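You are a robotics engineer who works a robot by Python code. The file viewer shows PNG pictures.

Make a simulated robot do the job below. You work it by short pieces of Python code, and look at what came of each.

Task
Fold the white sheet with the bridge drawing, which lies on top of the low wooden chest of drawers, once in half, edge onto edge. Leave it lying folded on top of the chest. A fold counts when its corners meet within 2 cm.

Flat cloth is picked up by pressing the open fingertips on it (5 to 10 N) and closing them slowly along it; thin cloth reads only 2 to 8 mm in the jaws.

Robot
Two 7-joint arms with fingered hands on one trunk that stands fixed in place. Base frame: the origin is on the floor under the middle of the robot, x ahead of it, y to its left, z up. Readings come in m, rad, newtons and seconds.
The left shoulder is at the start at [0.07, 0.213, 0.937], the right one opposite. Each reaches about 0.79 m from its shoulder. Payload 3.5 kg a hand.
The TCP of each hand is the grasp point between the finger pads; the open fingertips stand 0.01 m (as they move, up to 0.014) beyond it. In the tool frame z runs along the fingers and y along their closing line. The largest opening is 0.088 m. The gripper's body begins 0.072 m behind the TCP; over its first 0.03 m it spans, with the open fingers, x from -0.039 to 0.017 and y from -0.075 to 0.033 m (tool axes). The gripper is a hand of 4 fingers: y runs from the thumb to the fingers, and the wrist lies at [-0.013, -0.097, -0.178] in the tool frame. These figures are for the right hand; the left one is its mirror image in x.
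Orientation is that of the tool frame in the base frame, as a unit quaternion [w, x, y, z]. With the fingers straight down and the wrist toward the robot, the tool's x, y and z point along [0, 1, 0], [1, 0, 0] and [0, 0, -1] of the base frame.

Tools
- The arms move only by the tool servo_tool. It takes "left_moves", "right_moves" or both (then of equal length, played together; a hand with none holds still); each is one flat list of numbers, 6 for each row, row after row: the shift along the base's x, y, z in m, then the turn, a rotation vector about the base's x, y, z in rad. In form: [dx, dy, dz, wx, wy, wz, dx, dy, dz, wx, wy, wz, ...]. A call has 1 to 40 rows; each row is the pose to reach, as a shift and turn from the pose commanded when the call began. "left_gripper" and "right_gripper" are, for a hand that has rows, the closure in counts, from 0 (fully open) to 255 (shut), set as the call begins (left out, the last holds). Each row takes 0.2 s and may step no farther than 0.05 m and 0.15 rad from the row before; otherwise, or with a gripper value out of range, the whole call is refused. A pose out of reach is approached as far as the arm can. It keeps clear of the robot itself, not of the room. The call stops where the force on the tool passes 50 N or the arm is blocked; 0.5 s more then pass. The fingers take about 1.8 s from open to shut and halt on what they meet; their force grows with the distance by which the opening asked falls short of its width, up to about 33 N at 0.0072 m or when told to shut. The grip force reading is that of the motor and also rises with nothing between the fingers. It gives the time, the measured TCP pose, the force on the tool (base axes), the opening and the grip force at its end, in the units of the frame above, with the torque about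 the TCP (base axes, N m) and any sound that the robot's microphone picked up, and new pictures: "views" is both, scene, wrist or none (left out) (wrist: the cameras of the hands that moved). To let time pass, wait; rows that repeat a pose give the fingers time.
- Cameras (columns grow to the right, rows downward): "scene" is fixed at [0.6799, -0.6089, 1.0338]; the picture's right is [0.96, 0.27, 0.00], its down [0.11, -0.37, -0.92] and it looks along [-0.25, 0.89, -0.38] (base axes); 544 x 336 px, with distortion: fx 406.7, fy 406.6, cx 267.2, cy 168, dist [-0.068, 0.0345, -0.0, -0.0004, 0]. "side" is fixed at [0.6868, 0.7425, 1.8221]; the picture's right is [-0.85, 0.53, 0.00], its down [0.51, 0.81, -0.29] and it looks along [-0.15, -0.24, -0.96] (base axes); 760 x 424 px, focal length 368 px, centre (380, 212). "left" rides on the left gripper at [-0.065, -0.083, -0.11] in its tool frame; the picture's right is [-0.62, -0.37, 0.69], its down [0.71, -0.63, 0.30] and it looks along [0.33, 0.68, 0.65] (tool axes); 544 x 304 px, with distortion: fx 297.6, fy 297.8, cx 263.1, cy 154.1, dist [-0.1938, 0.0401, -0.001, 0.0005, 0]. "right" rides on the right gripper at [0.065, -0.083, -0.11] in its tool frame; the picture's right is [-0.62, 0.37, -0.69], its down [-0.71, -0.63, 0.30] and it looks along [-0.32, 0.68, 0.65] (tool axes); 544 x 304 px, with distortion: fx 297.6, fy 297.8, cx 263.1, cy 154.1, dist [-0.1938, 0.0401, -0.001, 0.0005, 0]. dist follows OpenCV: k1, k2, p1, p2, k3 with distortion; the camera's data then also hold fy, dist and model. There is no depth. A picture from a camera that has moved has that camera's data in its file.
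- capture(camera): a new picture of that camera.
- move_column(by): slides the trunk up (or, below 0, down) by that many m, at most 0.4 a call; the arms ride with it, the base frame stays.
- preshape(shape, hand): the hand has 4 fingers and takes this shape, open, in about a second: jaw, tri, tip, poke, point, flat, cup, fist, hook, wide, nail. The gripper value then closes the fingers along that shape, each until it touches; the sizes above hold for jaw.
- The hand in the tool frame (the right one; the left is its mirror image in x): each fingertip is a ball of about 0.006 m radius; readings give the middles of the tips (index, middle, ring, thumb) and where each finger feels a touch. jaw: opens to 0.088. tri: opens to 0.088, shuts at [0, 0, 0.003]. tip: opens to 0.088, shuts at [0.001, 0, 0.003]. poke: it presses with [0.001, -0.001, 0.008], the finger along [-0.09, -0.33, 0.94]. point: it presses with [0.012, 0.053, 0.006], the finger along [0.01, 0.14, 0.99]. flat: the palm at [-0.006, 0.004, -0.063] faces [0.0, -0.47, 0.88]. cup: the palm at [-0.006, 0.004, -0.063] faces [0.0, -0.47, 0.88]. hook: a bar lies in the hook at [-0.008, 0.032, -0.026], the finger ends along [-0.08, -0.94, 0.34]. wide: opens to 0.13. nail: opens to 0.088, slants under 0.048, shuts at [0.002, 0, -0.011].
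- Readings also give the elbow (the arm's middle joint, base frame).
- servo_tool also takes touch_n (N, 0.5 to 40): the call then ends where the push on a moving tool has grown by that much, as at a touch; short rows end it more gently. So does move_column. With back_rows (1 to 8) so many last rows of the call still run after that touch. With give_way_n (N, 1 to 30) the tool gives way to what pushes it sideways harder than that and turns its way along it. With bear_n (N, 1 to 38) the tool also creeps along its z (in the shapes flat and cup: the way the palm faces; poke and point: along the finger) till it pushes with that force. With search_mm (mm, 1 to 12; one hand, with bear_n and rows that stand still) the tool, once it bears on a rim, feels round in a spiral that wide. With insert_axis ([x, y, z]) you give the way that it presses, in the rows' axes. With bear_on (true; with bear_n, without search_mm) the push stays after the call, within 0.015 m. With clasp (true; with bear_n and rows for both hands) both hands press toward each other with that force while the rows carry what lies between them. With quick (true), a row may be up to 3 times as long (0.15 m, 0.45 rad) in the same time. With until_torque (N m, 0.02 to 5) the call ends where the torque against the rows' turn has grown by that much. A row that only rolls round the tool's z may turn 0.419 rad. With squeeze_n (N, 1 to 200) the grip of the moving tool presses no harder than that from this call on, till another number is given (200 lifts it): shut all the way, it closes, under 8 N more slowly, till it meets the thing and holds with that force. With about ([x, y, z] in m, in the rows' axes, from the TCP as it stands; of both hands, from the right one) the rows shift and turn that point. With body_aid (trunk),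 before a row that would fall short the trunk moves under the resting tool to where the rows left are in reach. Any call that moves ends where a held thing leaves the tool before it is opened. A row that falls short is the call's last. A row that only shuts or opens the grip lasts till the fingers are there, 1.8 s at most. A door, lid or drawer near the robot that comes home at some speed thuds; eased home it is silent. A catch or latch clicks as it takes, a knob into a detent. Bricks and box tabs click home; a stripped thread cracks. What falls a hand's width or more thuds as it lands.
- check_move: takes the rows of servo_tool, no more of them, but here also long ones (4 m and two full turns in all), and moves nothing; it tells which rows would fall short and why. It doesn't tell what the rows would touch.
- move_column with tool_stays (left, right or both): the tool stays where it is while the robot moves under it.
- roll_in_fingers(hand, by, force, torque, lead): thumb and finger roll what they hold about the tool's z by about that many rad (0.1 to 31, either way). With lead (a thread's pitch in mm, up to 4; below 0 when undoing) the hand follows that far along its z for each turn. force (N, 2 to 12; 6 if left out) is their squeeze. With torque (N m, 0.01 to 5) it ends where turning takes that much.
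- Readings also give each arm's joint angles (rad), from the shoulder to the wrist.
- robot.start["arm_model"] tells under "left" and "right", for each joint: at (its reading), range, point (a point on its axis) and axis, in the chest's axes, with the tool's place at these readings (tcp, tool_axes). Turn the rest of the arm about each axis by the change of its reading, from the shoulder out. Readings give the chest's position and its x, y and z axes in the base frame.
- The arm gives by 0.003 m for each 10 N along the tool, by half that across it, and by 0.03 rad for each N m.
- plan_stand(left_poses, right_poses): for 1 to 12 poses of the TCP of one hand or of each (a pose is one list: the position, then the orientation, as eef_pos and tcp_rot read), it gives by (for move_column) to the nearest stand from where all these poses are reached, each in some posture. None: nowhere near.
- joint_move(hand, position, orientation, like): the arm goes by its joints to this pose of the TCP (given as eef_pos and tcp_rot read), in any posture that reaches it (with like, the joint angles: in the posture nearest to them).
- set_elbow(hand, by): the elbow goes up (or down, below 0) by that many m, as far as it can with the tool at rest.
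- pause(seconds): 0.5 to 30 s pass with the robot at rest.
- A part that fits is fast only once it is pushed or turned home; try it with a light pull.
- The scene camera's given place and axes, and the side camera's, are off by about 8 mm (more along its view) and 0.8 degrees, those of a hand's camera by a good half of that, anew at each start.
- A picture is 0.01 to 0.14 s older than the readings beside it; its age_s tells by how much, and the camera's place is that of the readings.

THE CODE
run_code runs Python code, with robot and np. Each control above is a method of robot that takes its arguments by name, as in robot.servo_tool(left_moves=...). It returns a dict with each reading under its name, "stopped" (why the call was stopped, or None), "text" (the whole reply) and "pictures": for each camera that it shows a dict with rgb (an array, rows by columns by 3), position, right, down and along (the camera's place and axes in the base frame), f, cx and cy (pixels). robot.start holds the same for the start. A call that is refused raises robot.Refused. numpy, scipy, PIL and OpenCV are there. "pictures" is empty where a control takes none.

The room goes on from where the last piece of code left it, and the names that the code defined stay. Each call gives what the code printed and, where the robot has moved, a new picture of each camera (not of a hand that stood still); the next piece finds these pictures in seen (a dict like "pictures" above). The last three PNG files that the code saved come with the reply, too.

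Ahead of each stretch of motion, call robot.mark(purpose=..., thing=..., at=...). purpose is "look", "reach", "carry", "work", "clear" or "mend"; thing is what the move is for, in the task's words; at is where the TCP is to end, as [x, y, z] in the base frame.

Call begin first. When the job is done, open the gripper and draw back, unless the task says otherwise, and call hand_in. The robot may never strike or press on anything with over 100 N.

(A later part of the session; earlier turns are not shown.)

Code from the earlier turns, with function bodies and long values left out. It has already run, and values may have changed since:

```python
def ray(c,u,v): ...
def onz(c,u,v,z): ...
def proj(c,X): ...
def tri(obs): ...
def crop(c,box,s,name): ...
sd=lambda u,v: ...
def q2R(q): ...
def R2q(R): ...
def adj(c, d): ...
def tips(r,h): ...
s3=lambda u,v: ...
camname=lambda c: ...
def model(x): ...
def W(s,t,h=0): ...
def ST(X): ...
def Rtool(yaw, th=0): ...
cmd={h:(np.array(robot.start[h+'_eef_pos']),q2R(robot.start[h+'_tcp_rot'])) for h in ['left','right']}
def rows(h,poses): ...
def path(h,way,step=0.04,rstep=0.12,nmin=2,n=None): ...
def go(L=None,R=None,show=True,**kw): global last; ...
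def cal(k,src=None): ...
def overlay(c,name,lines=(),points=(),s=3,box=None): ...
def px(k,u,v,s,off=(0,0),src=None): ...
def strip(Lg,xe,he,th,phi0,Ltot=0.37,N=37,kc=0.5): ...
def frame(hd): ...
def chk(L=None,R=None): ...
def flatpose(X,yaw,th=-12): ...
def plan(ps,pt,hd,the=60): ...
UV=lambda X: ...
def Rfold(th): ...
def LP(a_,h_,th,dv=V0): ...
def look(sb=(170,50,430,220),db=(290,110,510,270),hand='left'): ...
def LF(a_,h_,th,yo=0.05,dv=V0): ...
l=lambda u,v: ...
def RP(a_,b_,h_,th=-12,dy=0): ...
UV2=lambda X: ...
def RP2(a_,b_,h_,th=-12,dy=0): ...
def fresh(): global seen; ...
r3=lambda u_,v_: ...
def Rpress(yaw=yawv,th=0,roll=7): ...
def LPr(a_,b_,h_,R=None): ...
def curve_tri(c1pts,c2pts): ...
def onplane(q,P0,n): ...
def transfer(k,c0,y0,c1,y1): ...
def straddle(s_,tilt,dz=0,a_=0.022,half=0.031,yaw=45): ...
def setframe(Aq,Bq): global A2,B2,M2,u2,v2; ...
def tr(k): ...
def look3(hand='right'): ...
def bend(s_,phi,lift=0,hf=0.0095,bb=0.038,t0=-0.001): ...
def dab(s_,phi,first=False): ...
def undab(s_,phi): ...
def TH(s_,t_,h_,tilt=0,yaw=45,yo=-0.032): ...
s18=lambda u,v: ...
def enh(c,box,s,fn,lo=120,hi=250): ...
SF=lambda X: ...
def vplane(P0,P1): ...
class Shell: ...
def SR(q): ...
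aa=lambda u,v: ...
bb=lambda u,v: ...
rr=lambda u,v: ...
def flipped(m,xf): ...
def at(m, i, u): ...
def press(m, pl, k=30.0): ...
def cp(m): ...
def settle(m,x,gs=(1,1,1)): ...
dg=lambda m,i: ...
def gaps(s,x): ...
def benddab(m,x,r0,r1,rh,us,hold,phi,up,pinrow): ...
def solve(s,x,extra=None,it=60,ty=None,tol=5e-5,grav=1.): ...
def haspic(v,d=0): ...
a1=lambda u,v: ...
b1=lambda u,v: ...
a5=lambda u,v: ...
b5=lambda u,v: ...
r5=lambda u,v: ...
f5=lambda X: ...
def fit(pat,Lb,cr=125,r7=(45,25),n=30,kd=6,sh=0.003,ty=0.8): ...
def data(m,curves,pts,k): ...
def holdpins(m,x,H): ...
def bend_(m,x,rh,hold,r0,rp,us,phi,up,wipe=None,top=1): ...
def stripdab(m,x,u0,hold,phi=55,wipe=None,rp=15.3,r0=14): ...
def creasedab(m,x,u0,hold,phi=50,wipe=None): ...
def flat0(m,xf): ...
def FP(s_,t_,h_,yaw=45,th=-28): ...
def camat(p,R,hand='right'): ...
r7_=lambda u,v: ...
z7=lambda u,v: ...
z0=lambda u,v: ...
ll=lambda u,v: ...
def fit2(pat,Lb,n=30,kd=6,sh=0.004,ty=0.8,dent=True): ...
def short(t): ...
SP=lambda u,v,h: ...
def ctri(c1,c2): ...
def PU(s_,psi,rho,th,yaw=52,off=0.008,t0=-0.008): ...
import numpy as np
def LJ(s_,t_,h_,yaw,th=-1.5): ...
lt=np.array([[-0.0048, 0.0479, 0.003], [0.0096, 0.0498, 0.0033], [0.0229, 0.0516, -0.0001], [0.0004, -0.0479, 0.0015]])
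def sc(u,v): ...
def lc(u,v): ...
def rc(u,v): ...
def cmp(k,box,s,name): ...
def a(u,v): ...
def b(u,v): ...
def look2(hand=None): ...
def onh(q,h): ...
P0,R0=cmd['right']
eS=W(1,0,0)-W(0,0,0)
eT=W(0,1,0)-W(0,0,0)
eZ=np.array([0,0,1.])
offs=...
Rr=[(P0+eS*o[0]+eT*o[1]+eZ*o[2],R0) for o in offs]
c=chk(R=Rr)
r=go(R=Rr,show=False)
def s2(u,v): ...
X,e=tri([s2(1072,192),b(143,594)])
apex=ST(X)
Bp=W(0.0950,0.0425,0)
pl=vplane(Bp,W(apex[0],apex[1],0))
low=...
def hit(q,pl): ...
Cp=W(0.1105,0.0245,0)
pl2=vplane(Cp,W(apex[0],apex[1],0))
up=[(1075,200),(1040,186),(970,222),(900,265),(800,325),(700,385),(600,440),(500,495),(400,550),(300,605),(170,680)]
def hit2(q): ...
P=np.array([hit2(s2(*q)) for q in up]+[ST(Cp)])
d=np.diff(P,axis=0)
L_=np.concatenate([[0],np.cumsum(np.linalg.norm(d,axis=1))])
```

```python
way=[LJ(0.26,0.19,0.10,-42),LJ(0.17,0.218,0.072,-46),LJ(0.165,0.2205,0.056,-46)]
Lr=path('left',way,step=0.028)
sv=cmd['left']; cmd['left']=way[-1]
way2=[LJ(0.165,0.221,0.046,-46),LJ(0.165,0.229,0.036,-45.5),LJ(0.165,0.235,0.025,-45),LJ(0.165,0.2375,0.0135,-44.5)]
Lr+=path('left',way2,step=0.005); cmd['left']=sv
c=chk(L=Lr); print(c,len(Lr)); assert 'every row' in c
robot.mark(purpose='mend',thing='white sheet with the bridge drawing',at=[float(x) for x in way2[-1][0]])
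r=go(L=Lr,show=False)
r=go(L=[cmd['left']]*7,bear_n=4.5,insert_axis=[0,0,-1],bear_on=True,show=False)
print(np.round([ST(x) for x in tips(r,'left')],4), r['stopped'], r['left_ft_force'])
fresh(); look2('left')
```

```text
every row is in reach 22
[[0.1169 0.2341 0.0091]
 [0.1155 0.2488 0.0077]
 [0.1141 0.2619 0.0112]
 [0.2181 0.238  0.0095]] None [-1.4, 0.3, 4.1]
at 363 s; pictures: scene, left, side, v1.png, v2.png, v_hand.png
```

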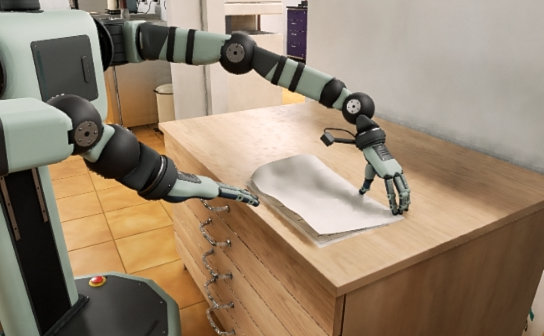

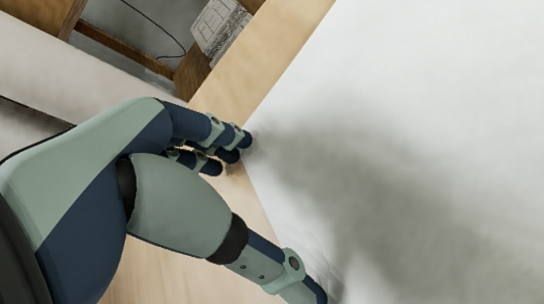

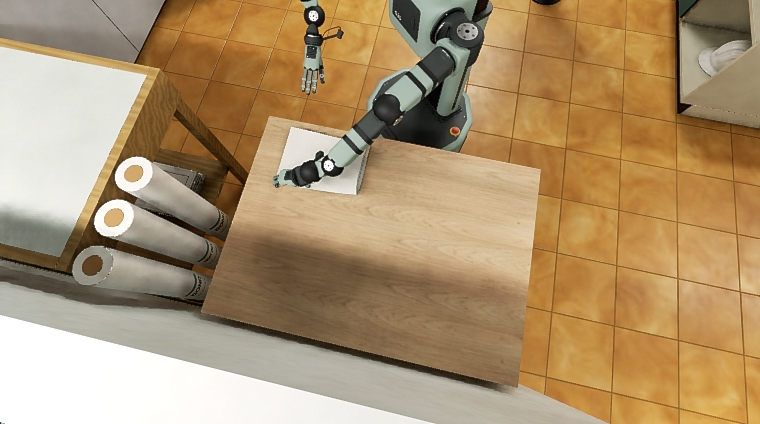

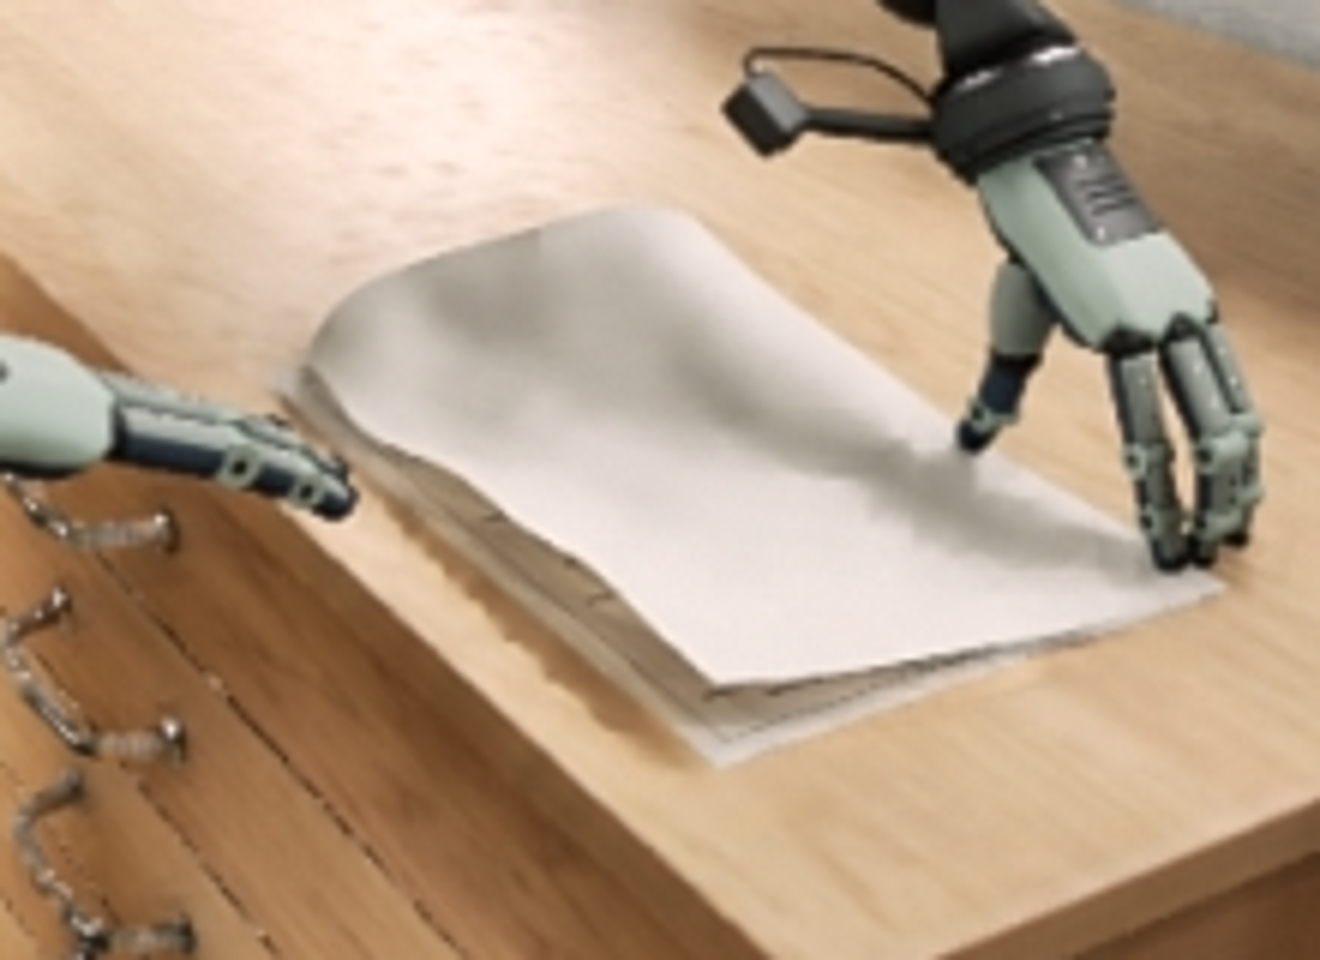

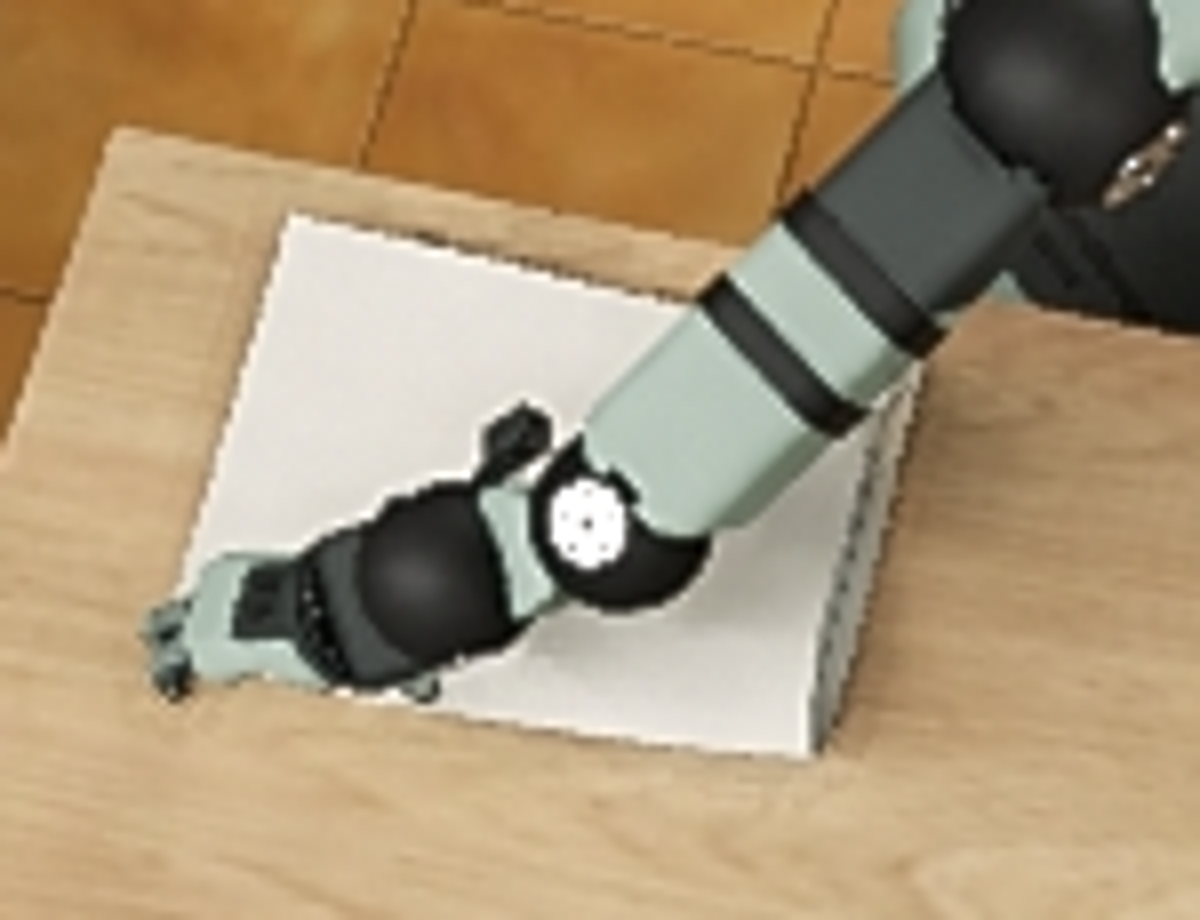

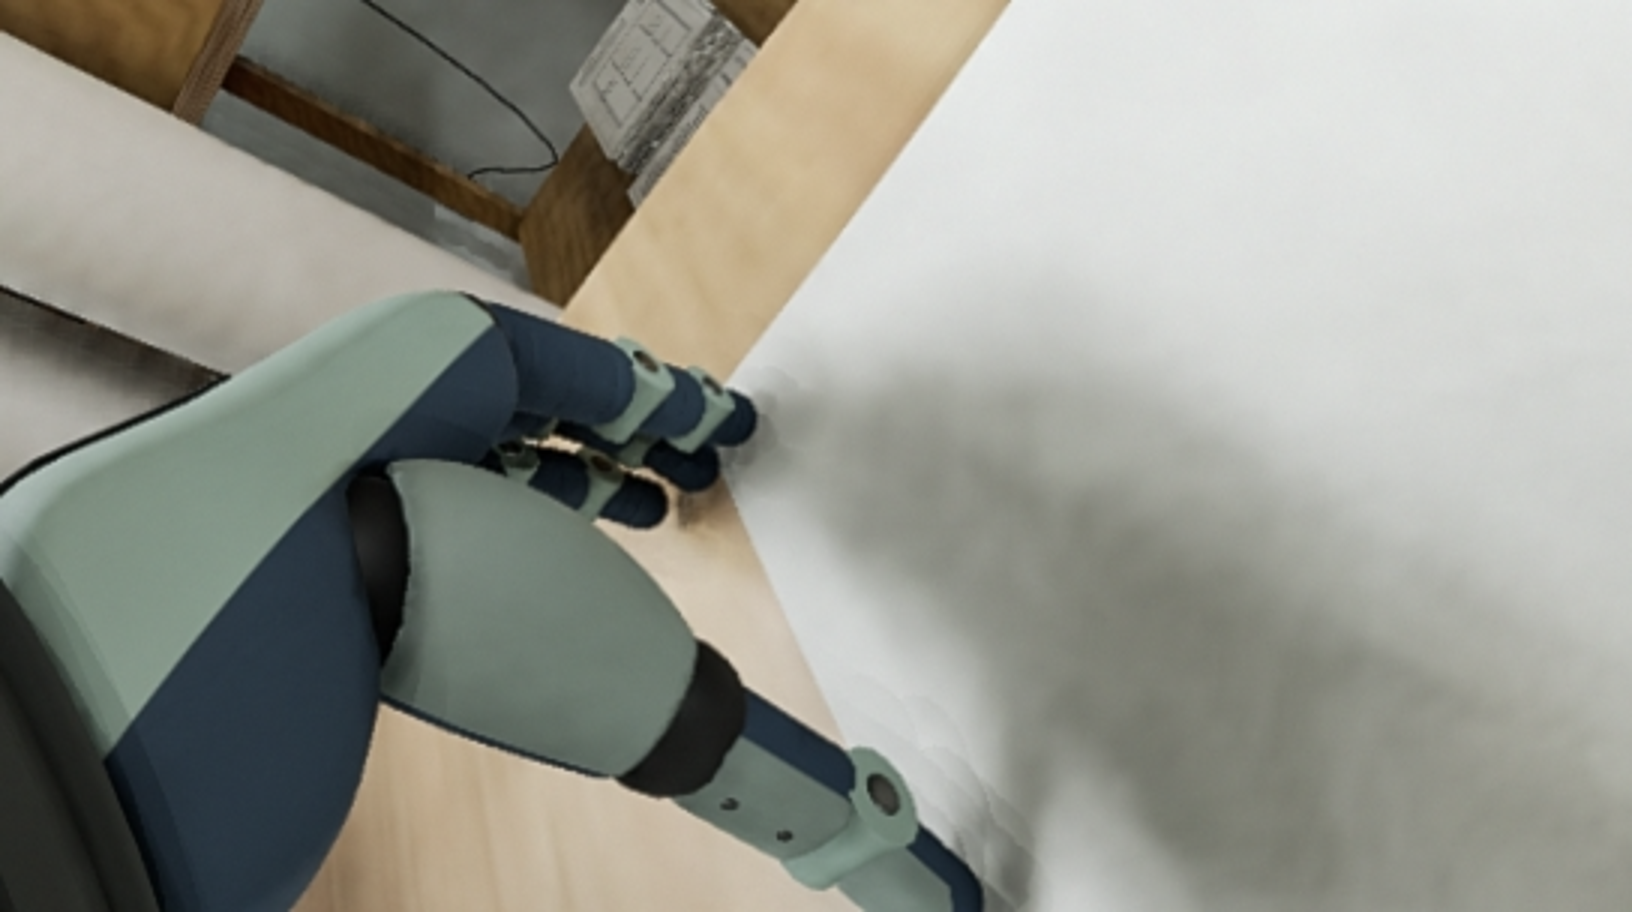

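```python
print('crease B',np.round(onh(a(1229,590),0.002),4),'B',np.round(onh(a(720,770),0.001),4),'A',np.round(onh(a(268,385),0.001),4))
for q in [(1140,525),(1060,480),(1000,448)]: print(q,np.round(onh(a(*q),0.002),4))
for q in [(725,475),(770,575),(830,715)]: print('L',q,np.round(onh(l(*q),0.002),4))
# front edge of the top as seen by the scene camera and the side camera
for q in [(760,958),(600,815),(450,672),(40,292)]: print('edge',np.round(onh(a(*q),0.0),4))
for q in [(125,126),(400,178),(700,237)]: print('edge side',np.round(onh(b(*q),0.0),4))
print(r['text'])
```

```text
crease B [0.0945 0.2446 0.002 ] B [0.0948 0.0369 0.001 ] A [0.3966 0.0388 0.001 ]
(1140, 525) [0.1425 0.2515 0.002 ]
(1060, 480) [0.1819 0.251  0.002 ]
(1000, 448) [0.2122 0.2496 0.002 ]
L (725, 475) [0.1173 0.2459 0.002 ]
L (770, 575) [0.1471 0.2461 0.002 ]
L (830, 715) [0.1795 0.247  0.002 ]
edge [ 0.0205 -0.004   0.    ]
edge [ 0.0945 -0.0051  0.    ]
edge [ 0.1815 -0.0039  0.    ]
edge [ 0.53  -0.004  0.   ]
edge side [ 0.0036 -0.0003  0.    ]
edge side [ 0.1357 -0.0013  0.    ]
edge side [ 0.2783 -0.0013  0.    ]
time: 362.5
left_eef_pos: [0.6972, 0.1824, 0.6287]
left_tcp_rot: [0.012, 0.922, 0.386, 0.006]
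left_ft_force: [-1.4, 0.3, 4.1]
left_mean force: [-0.23, -0.22, 2.96]
left_still pressing with: 4.5
left_wrist_torque: [-0.09, -0.11, -0.01]
left_width: 0.0857
left_grasp_force: 0.0
left_shape: jaw
left_fingertips: [[-0.0049, 0.0486, 0.0019], [0.0098, 0.05, 0.0034], [0.0229, 0.0516, -0.0001], [-0.0002, -0.0526, -0.0012]]
left_joint angles: [1.585, 0.188, 0.166, 0.515, -0.475, -0.616, -0.63]
left_elbow: [0.3634, 0.2639, 0.9064]
right_eef_pos: [0.4296, -0.0963, 0.685]
right_tcp_rot: [0.03, 0.362, 0.928, 0.081]
right_ft_force: [-0.7, -0.8, -0.4]
right_mean force: [0.19, -0.06, 0.13]
right_wrist_torque: [0.01, 0.02, -0.02]
right_width: 0.0
right_grasp_force: 0.1
right_shape: flat
right_fingertips: [[0.0101, 0.0832, -0.022], [-0.008, 0.089, -0.0164], [-0.0271, 0.0824, -0.0203], [0.0344, 0.0471, -0.0395]]
right_joint angles: [1.443, 1.03, 1.546, 2.279, 0.7, 0.396, -1.381]
right_elbow: [0.242, -0.4525, 0.9094]
left joints allow a turn about the tool's z of: [0.0, -1.745]
trunk travel left (down, up): [-0.5, 0.34]
chest position: [0.002, -0.0004, 0.9346]
chest axes: [[1.0, 0.0, -0.0028], [0.0, 1.0, 0.0006], [0.0028, -0.0006, 1.0]]
at 363 s; pictures: none, as the robot has not moved
```

```python
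from scipy.spatial.transform import Rotation as Rot
P0,R0=cmd['left']; print(ST(P0))
best=None
for sg in [1,-1]:
    Rt=Rot.from_rotvec(eS*sg*np.radians(6)).as_matrix()@R0
    hh=[(Rt@x)[2] for x in lt]
    print(sg,np.round(hh,4))
    if hh[1]-hh[0]>(R0@lt[1])[2]-(R0@lt[0])[2]: best=Rt
RL=best
way=[(P0-eT*0.03,RL),(P0-eT*0.14,RL)]
Lr=path('left',way,step=0.009)
c=chk(L=Lr); print(c,len(Lr)); assert 'every row' in c
robot.mark(purpose='mend',thing='white sheet with the bridge drawing',at=[float(x) for x in P0-eT*0.2])
r=go(L=Lr,bear_n=4.5,insert_axis=[0,0,-1],bear_on=True,show=False)
print(np.round([ST(x) for x in tips(r,'left')],4), r['stopped'], r['left_ft_force'],r['left_fingertips'])
SB=(170,135,390,335)
def a(u,v): return px('scene',u,v,6,SB[:2])
fresh(); look2('left')
```

```text
[0.1655337  0.23864854 0.0097    ]
1 [-0.0013 -0.003  -0.0009 -0.0028]
-1 [-0.0022 -0.0009  0.0039 -0.0028]
every row is in reach 19
[[0.1169 0.0917 0.0077]
 [0.1159 0.1066 0.0086]
 [0.1141 0.1192 0.0126]
 [0.2108 0.0959 0.008 ]] None [1.1, 1.4, 5.6] [[-0.0049, 0.0486, 0.0019], [0.01, 0.0496, 0.0026], [0.0229, 0.0516, -0.0001], [-0.0002, -0.0453, 0.0003]]
at 368 s; pictures: scene, left, side, v1.png, v2.png, v_hand.png
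```

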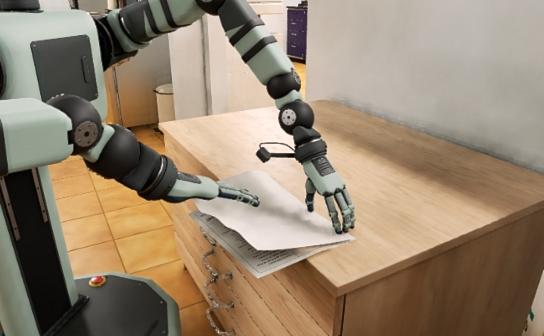

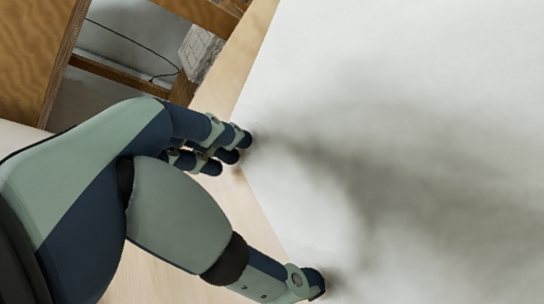

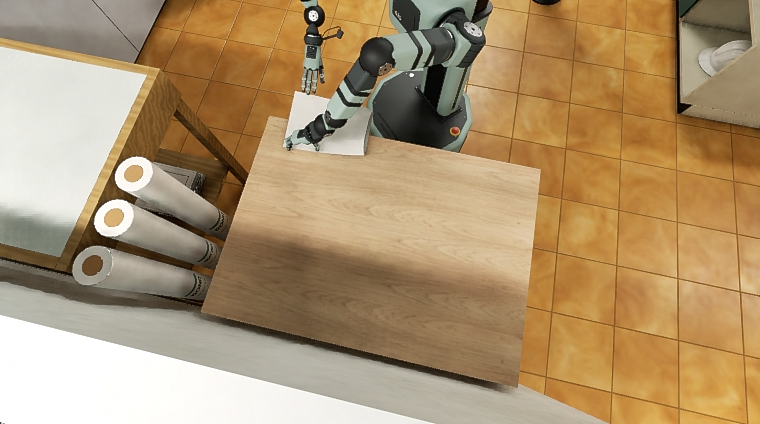

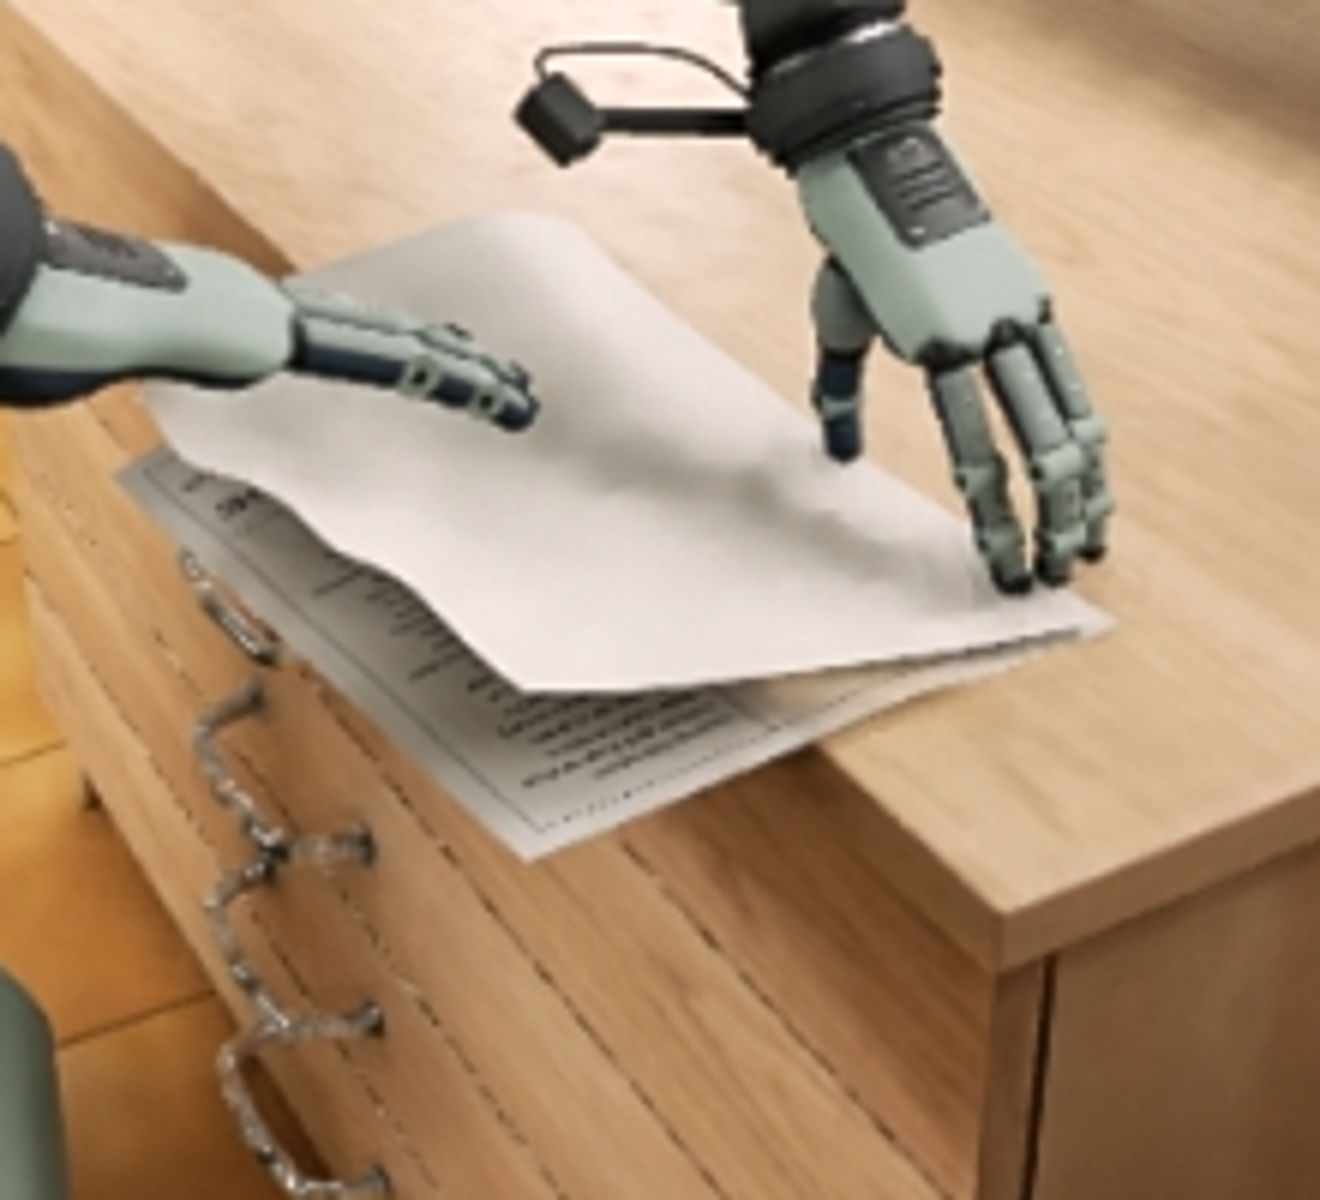

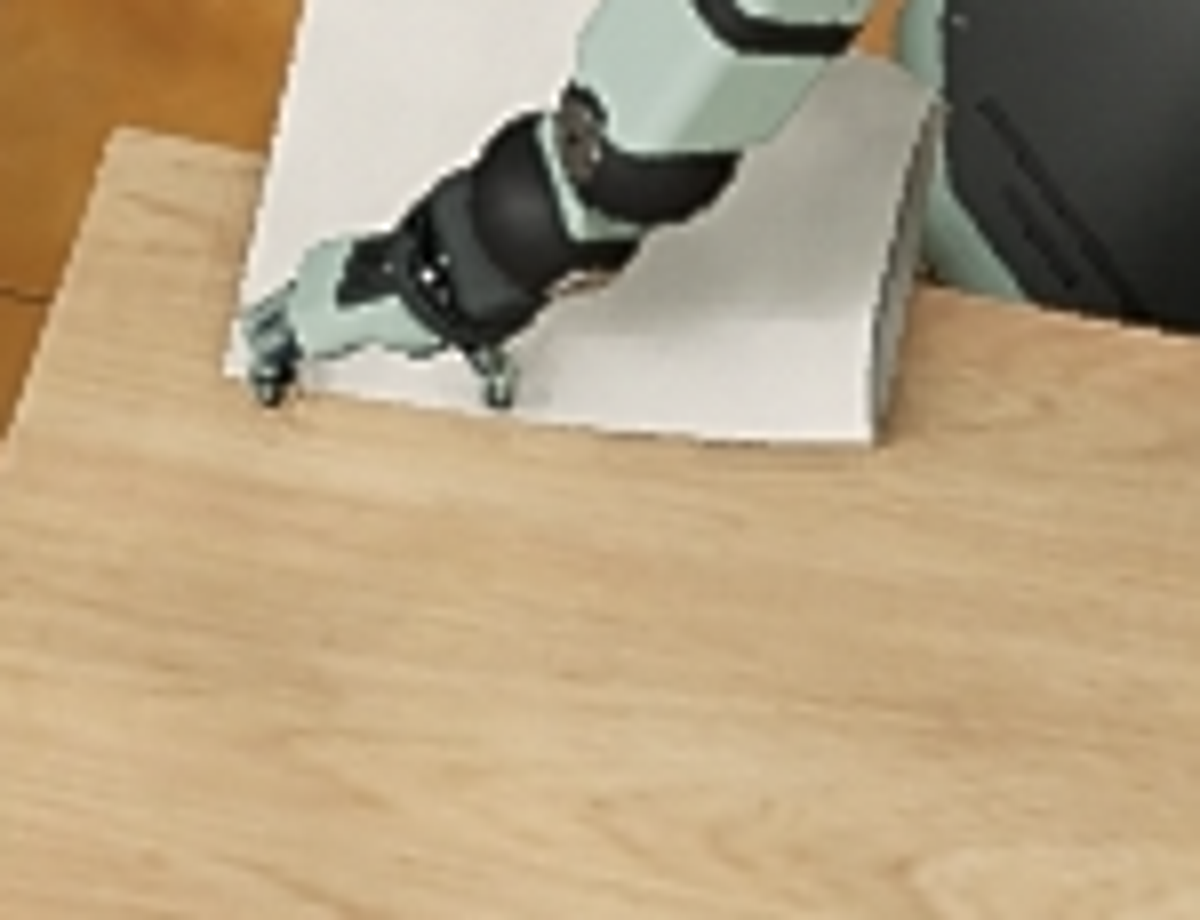

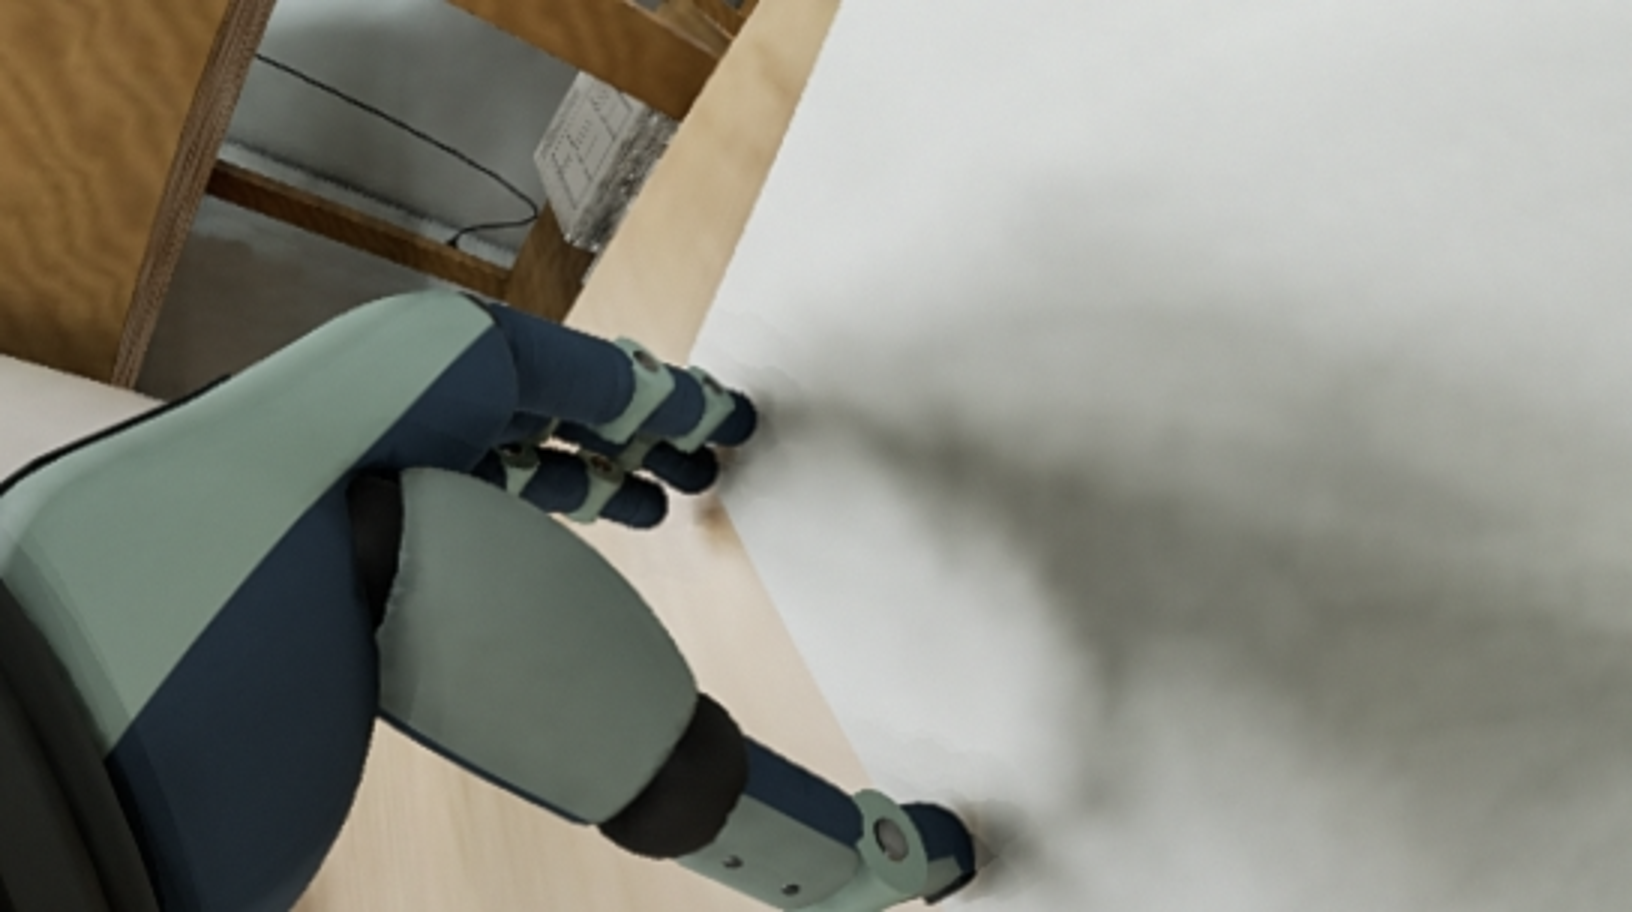

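```python
print('crease B',np.round(onh(a(1115,625),0.002),4),np.round(onh(b(222,378),0.002),4))
for q in [(1070,590),(950,515),(870,460),(800,410)]: print(q,np.round(onh(a(*q),0.002),4))
for q in [(720,505),(790,630),(872,780),(945,908)]: print('L',q,np.round(onh(l(*q),0.002),4))
for q in [(330,392),(460,410),(560,425)]: print('side',q,np.round(onh(b(*q),0.002),4))
X,e=tri([a(575,222),b(872,443)]); print('crease A',np.round(ST(X),4),e)
print('B',np.round(ST(onplane(a(527,862),W(0.10,0,0),eS)),4),'C',np.round(ST(onplane(a(524,690),W(0.10,0,0),eS)),4))
```

```text
crease B [0.085  0.1098 0.002 ] [0.0859 0.1146 0.002 ]
(1070, 590) [0.1073 0.1107 0.002 ]
(950, 515) [0.1626 0.106  0.002 ]
(870, 460) [0.2057 0.1047 0.002 ]
(800, 410) [0.2477 0.1042 0.002 ]
L (720, 505) [0.1224 0.1075 0.002 ]
L (790, 630) [0.1602 0.1046 0.002 ]
L (872, 780) [0.1941 0.1025 0.002 ]
L (945, 908) [0.2179 0.1007 0.002 ]
side (330, 392) [0.1354 0.1108 0.002 ]
side (460, 410) [0.1949 0.1069 0.002 ]
side (560, 425) [0.2407 0.1044 0.002 ]
crease A [0.384  0.0914 0.0249] [np.float64(0.0024), np.float64(0.0024)]
B [ 0.1    -0.084  -0.0215] C [ 0.1    -0.0841  0.0352]
at 368 s; pictures: none, as the robot has not moved
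```

```python
old={k:robot.capture(camera=k)['pictures'][k]['rgb'].copy() for k in ['scene','left']}
q=robot.pause(seconds=5)
print(q['left_ft_force'],q['left_fingertips'])
new={k:robot.capture(camera=k)['pictures'][k]['rgb'] for k in ['scene','left']}
cmp('scene',(180,160,370,290),7,'c1.png'); cmp('left',(200,60,400,304),5,'c3.png')
```

```text
[-0.2, 0.2, 5.4] [[-0.0049, 0.0486, 0.0019], [0.01, 0.0496, 0.0026], [0.0229, 0.0516, -0.0001], [-0.0018, -0.0468, 0.0007]]
at 375 s; pictures: scene, side, c1.png, c3.png
```

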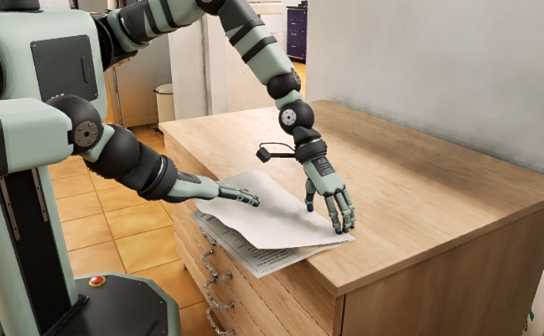

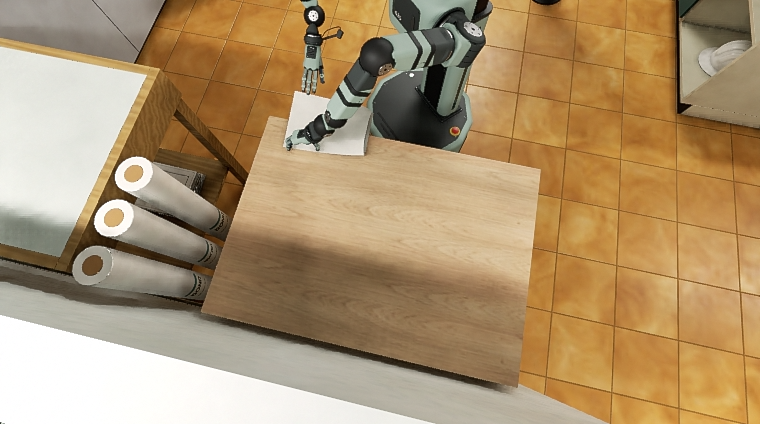

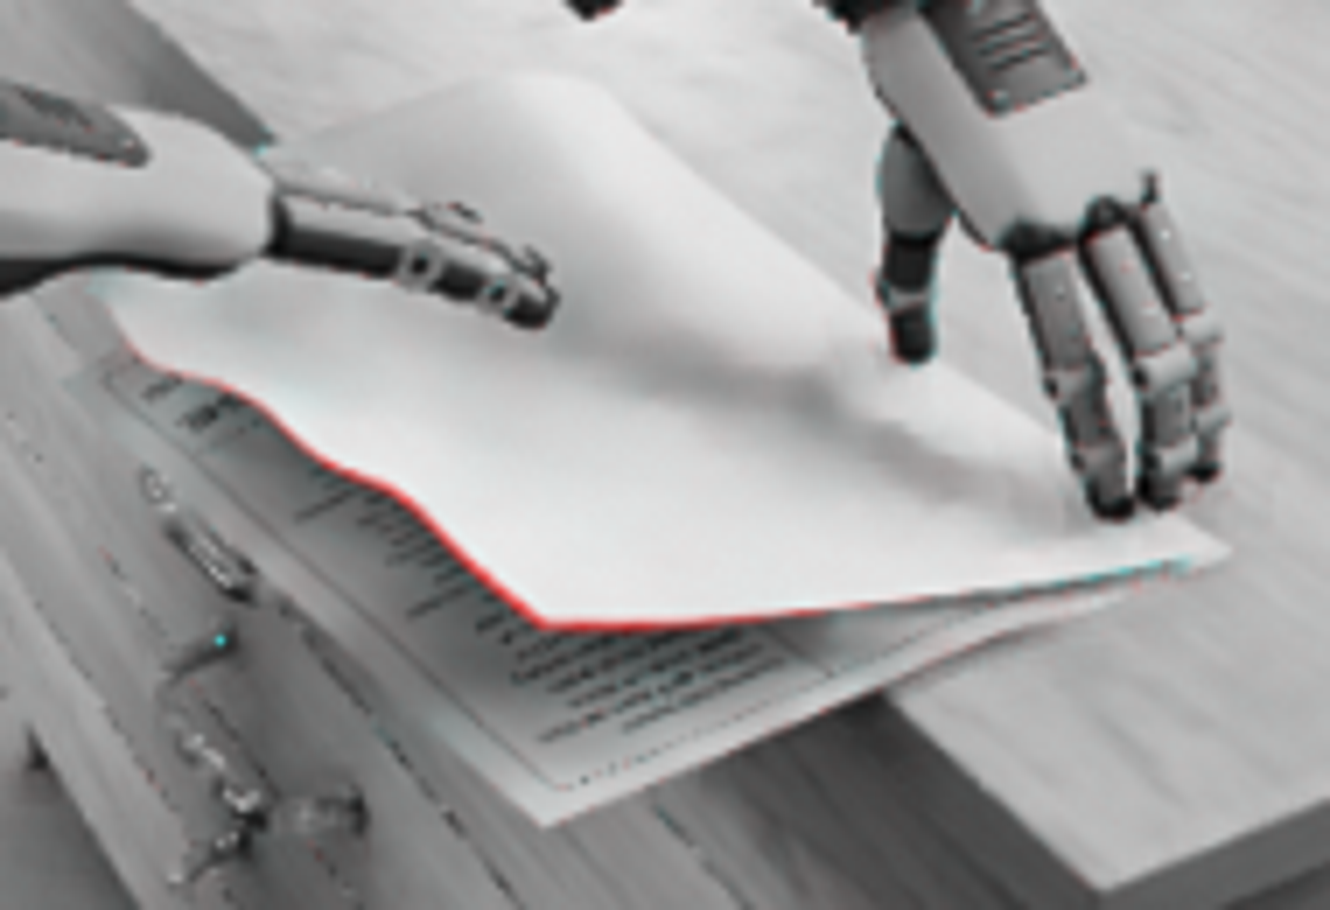

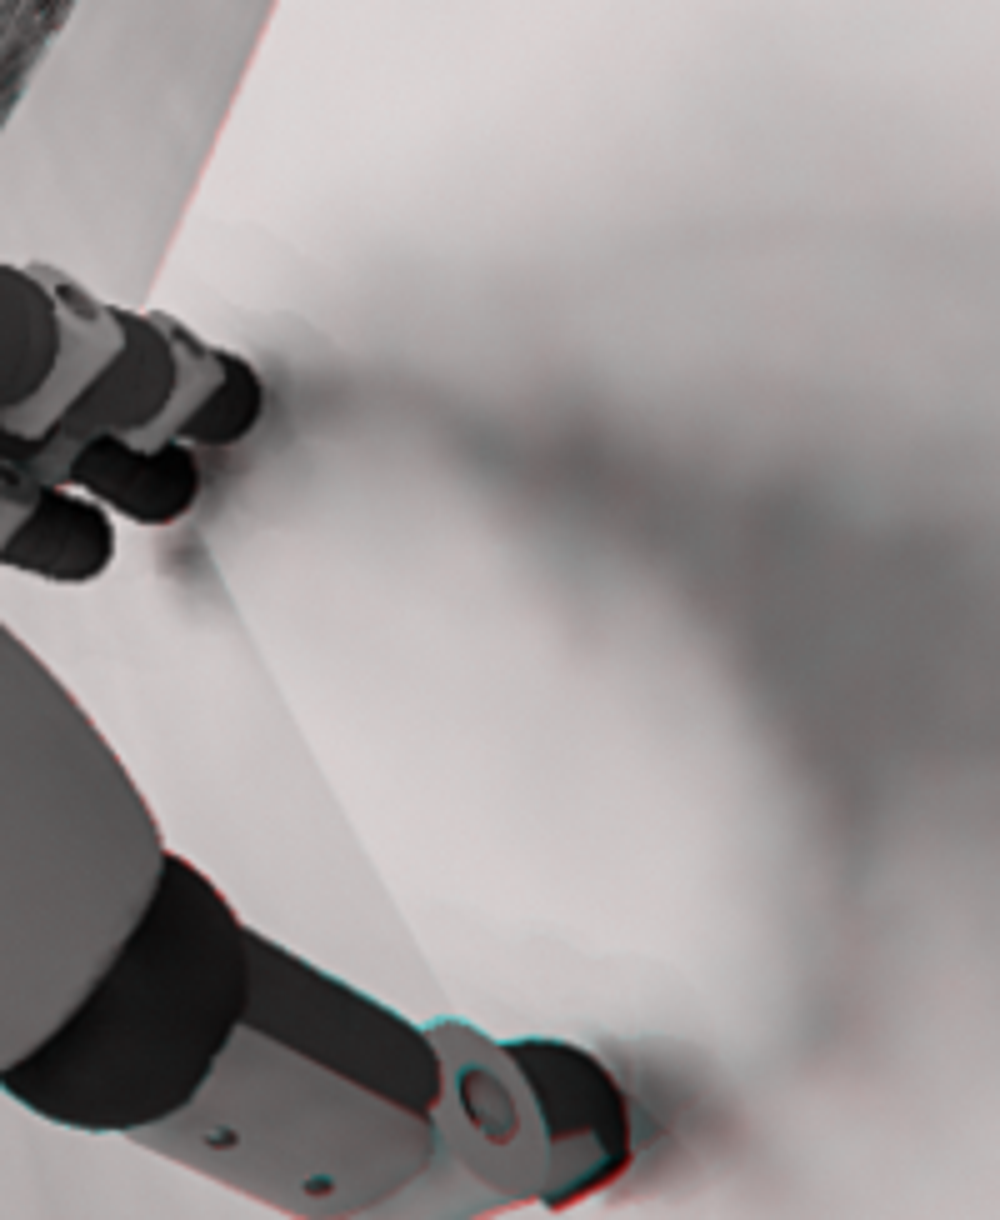

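```python
P0,R0=cmd['left']
Rz=Rot.from_rotvec([0,0,np.radians(-4)]).as_matrix()
way=[(P0-eT*0.060,Rz@R0)]
Lr=path('left',way,step=0.006)
c=chk(L=Lr); print(c,len(Lr)); assert 'every row' in c
r=go(L=Lr,bear_n=4,insert_axis=[0,0,-1],bear_on=True,show=False)
print(np.round([ST(x) for x in tips(r,'left')],4), r['stopped'], r['left_ft_force'],r['left_fingertips'])
DB=(255,70,405,185)
def b(u,v): return px('side',u,v,8,DB[:2])
fresh(); look2('left')
```

```text
every row is in reach 12
[[0.1176 0.028  0.0074]
 [0.1158 0.0418 0.0078]
 [0.113  0.0552 0.0125]
 [0.2133 0.0379 0.0072]] None [1.5, 0.9, 3.8] [[-0.0049, 0.0486, 0.0019], [0.0089, 0.0496, 0.003], [0.0229, 0.0516, -0.0001], [-0.001, -0.0475, 0.0007]]
at 381 s; pictures: scene, left, side, v1.png, v2.png, v_hand.png
```

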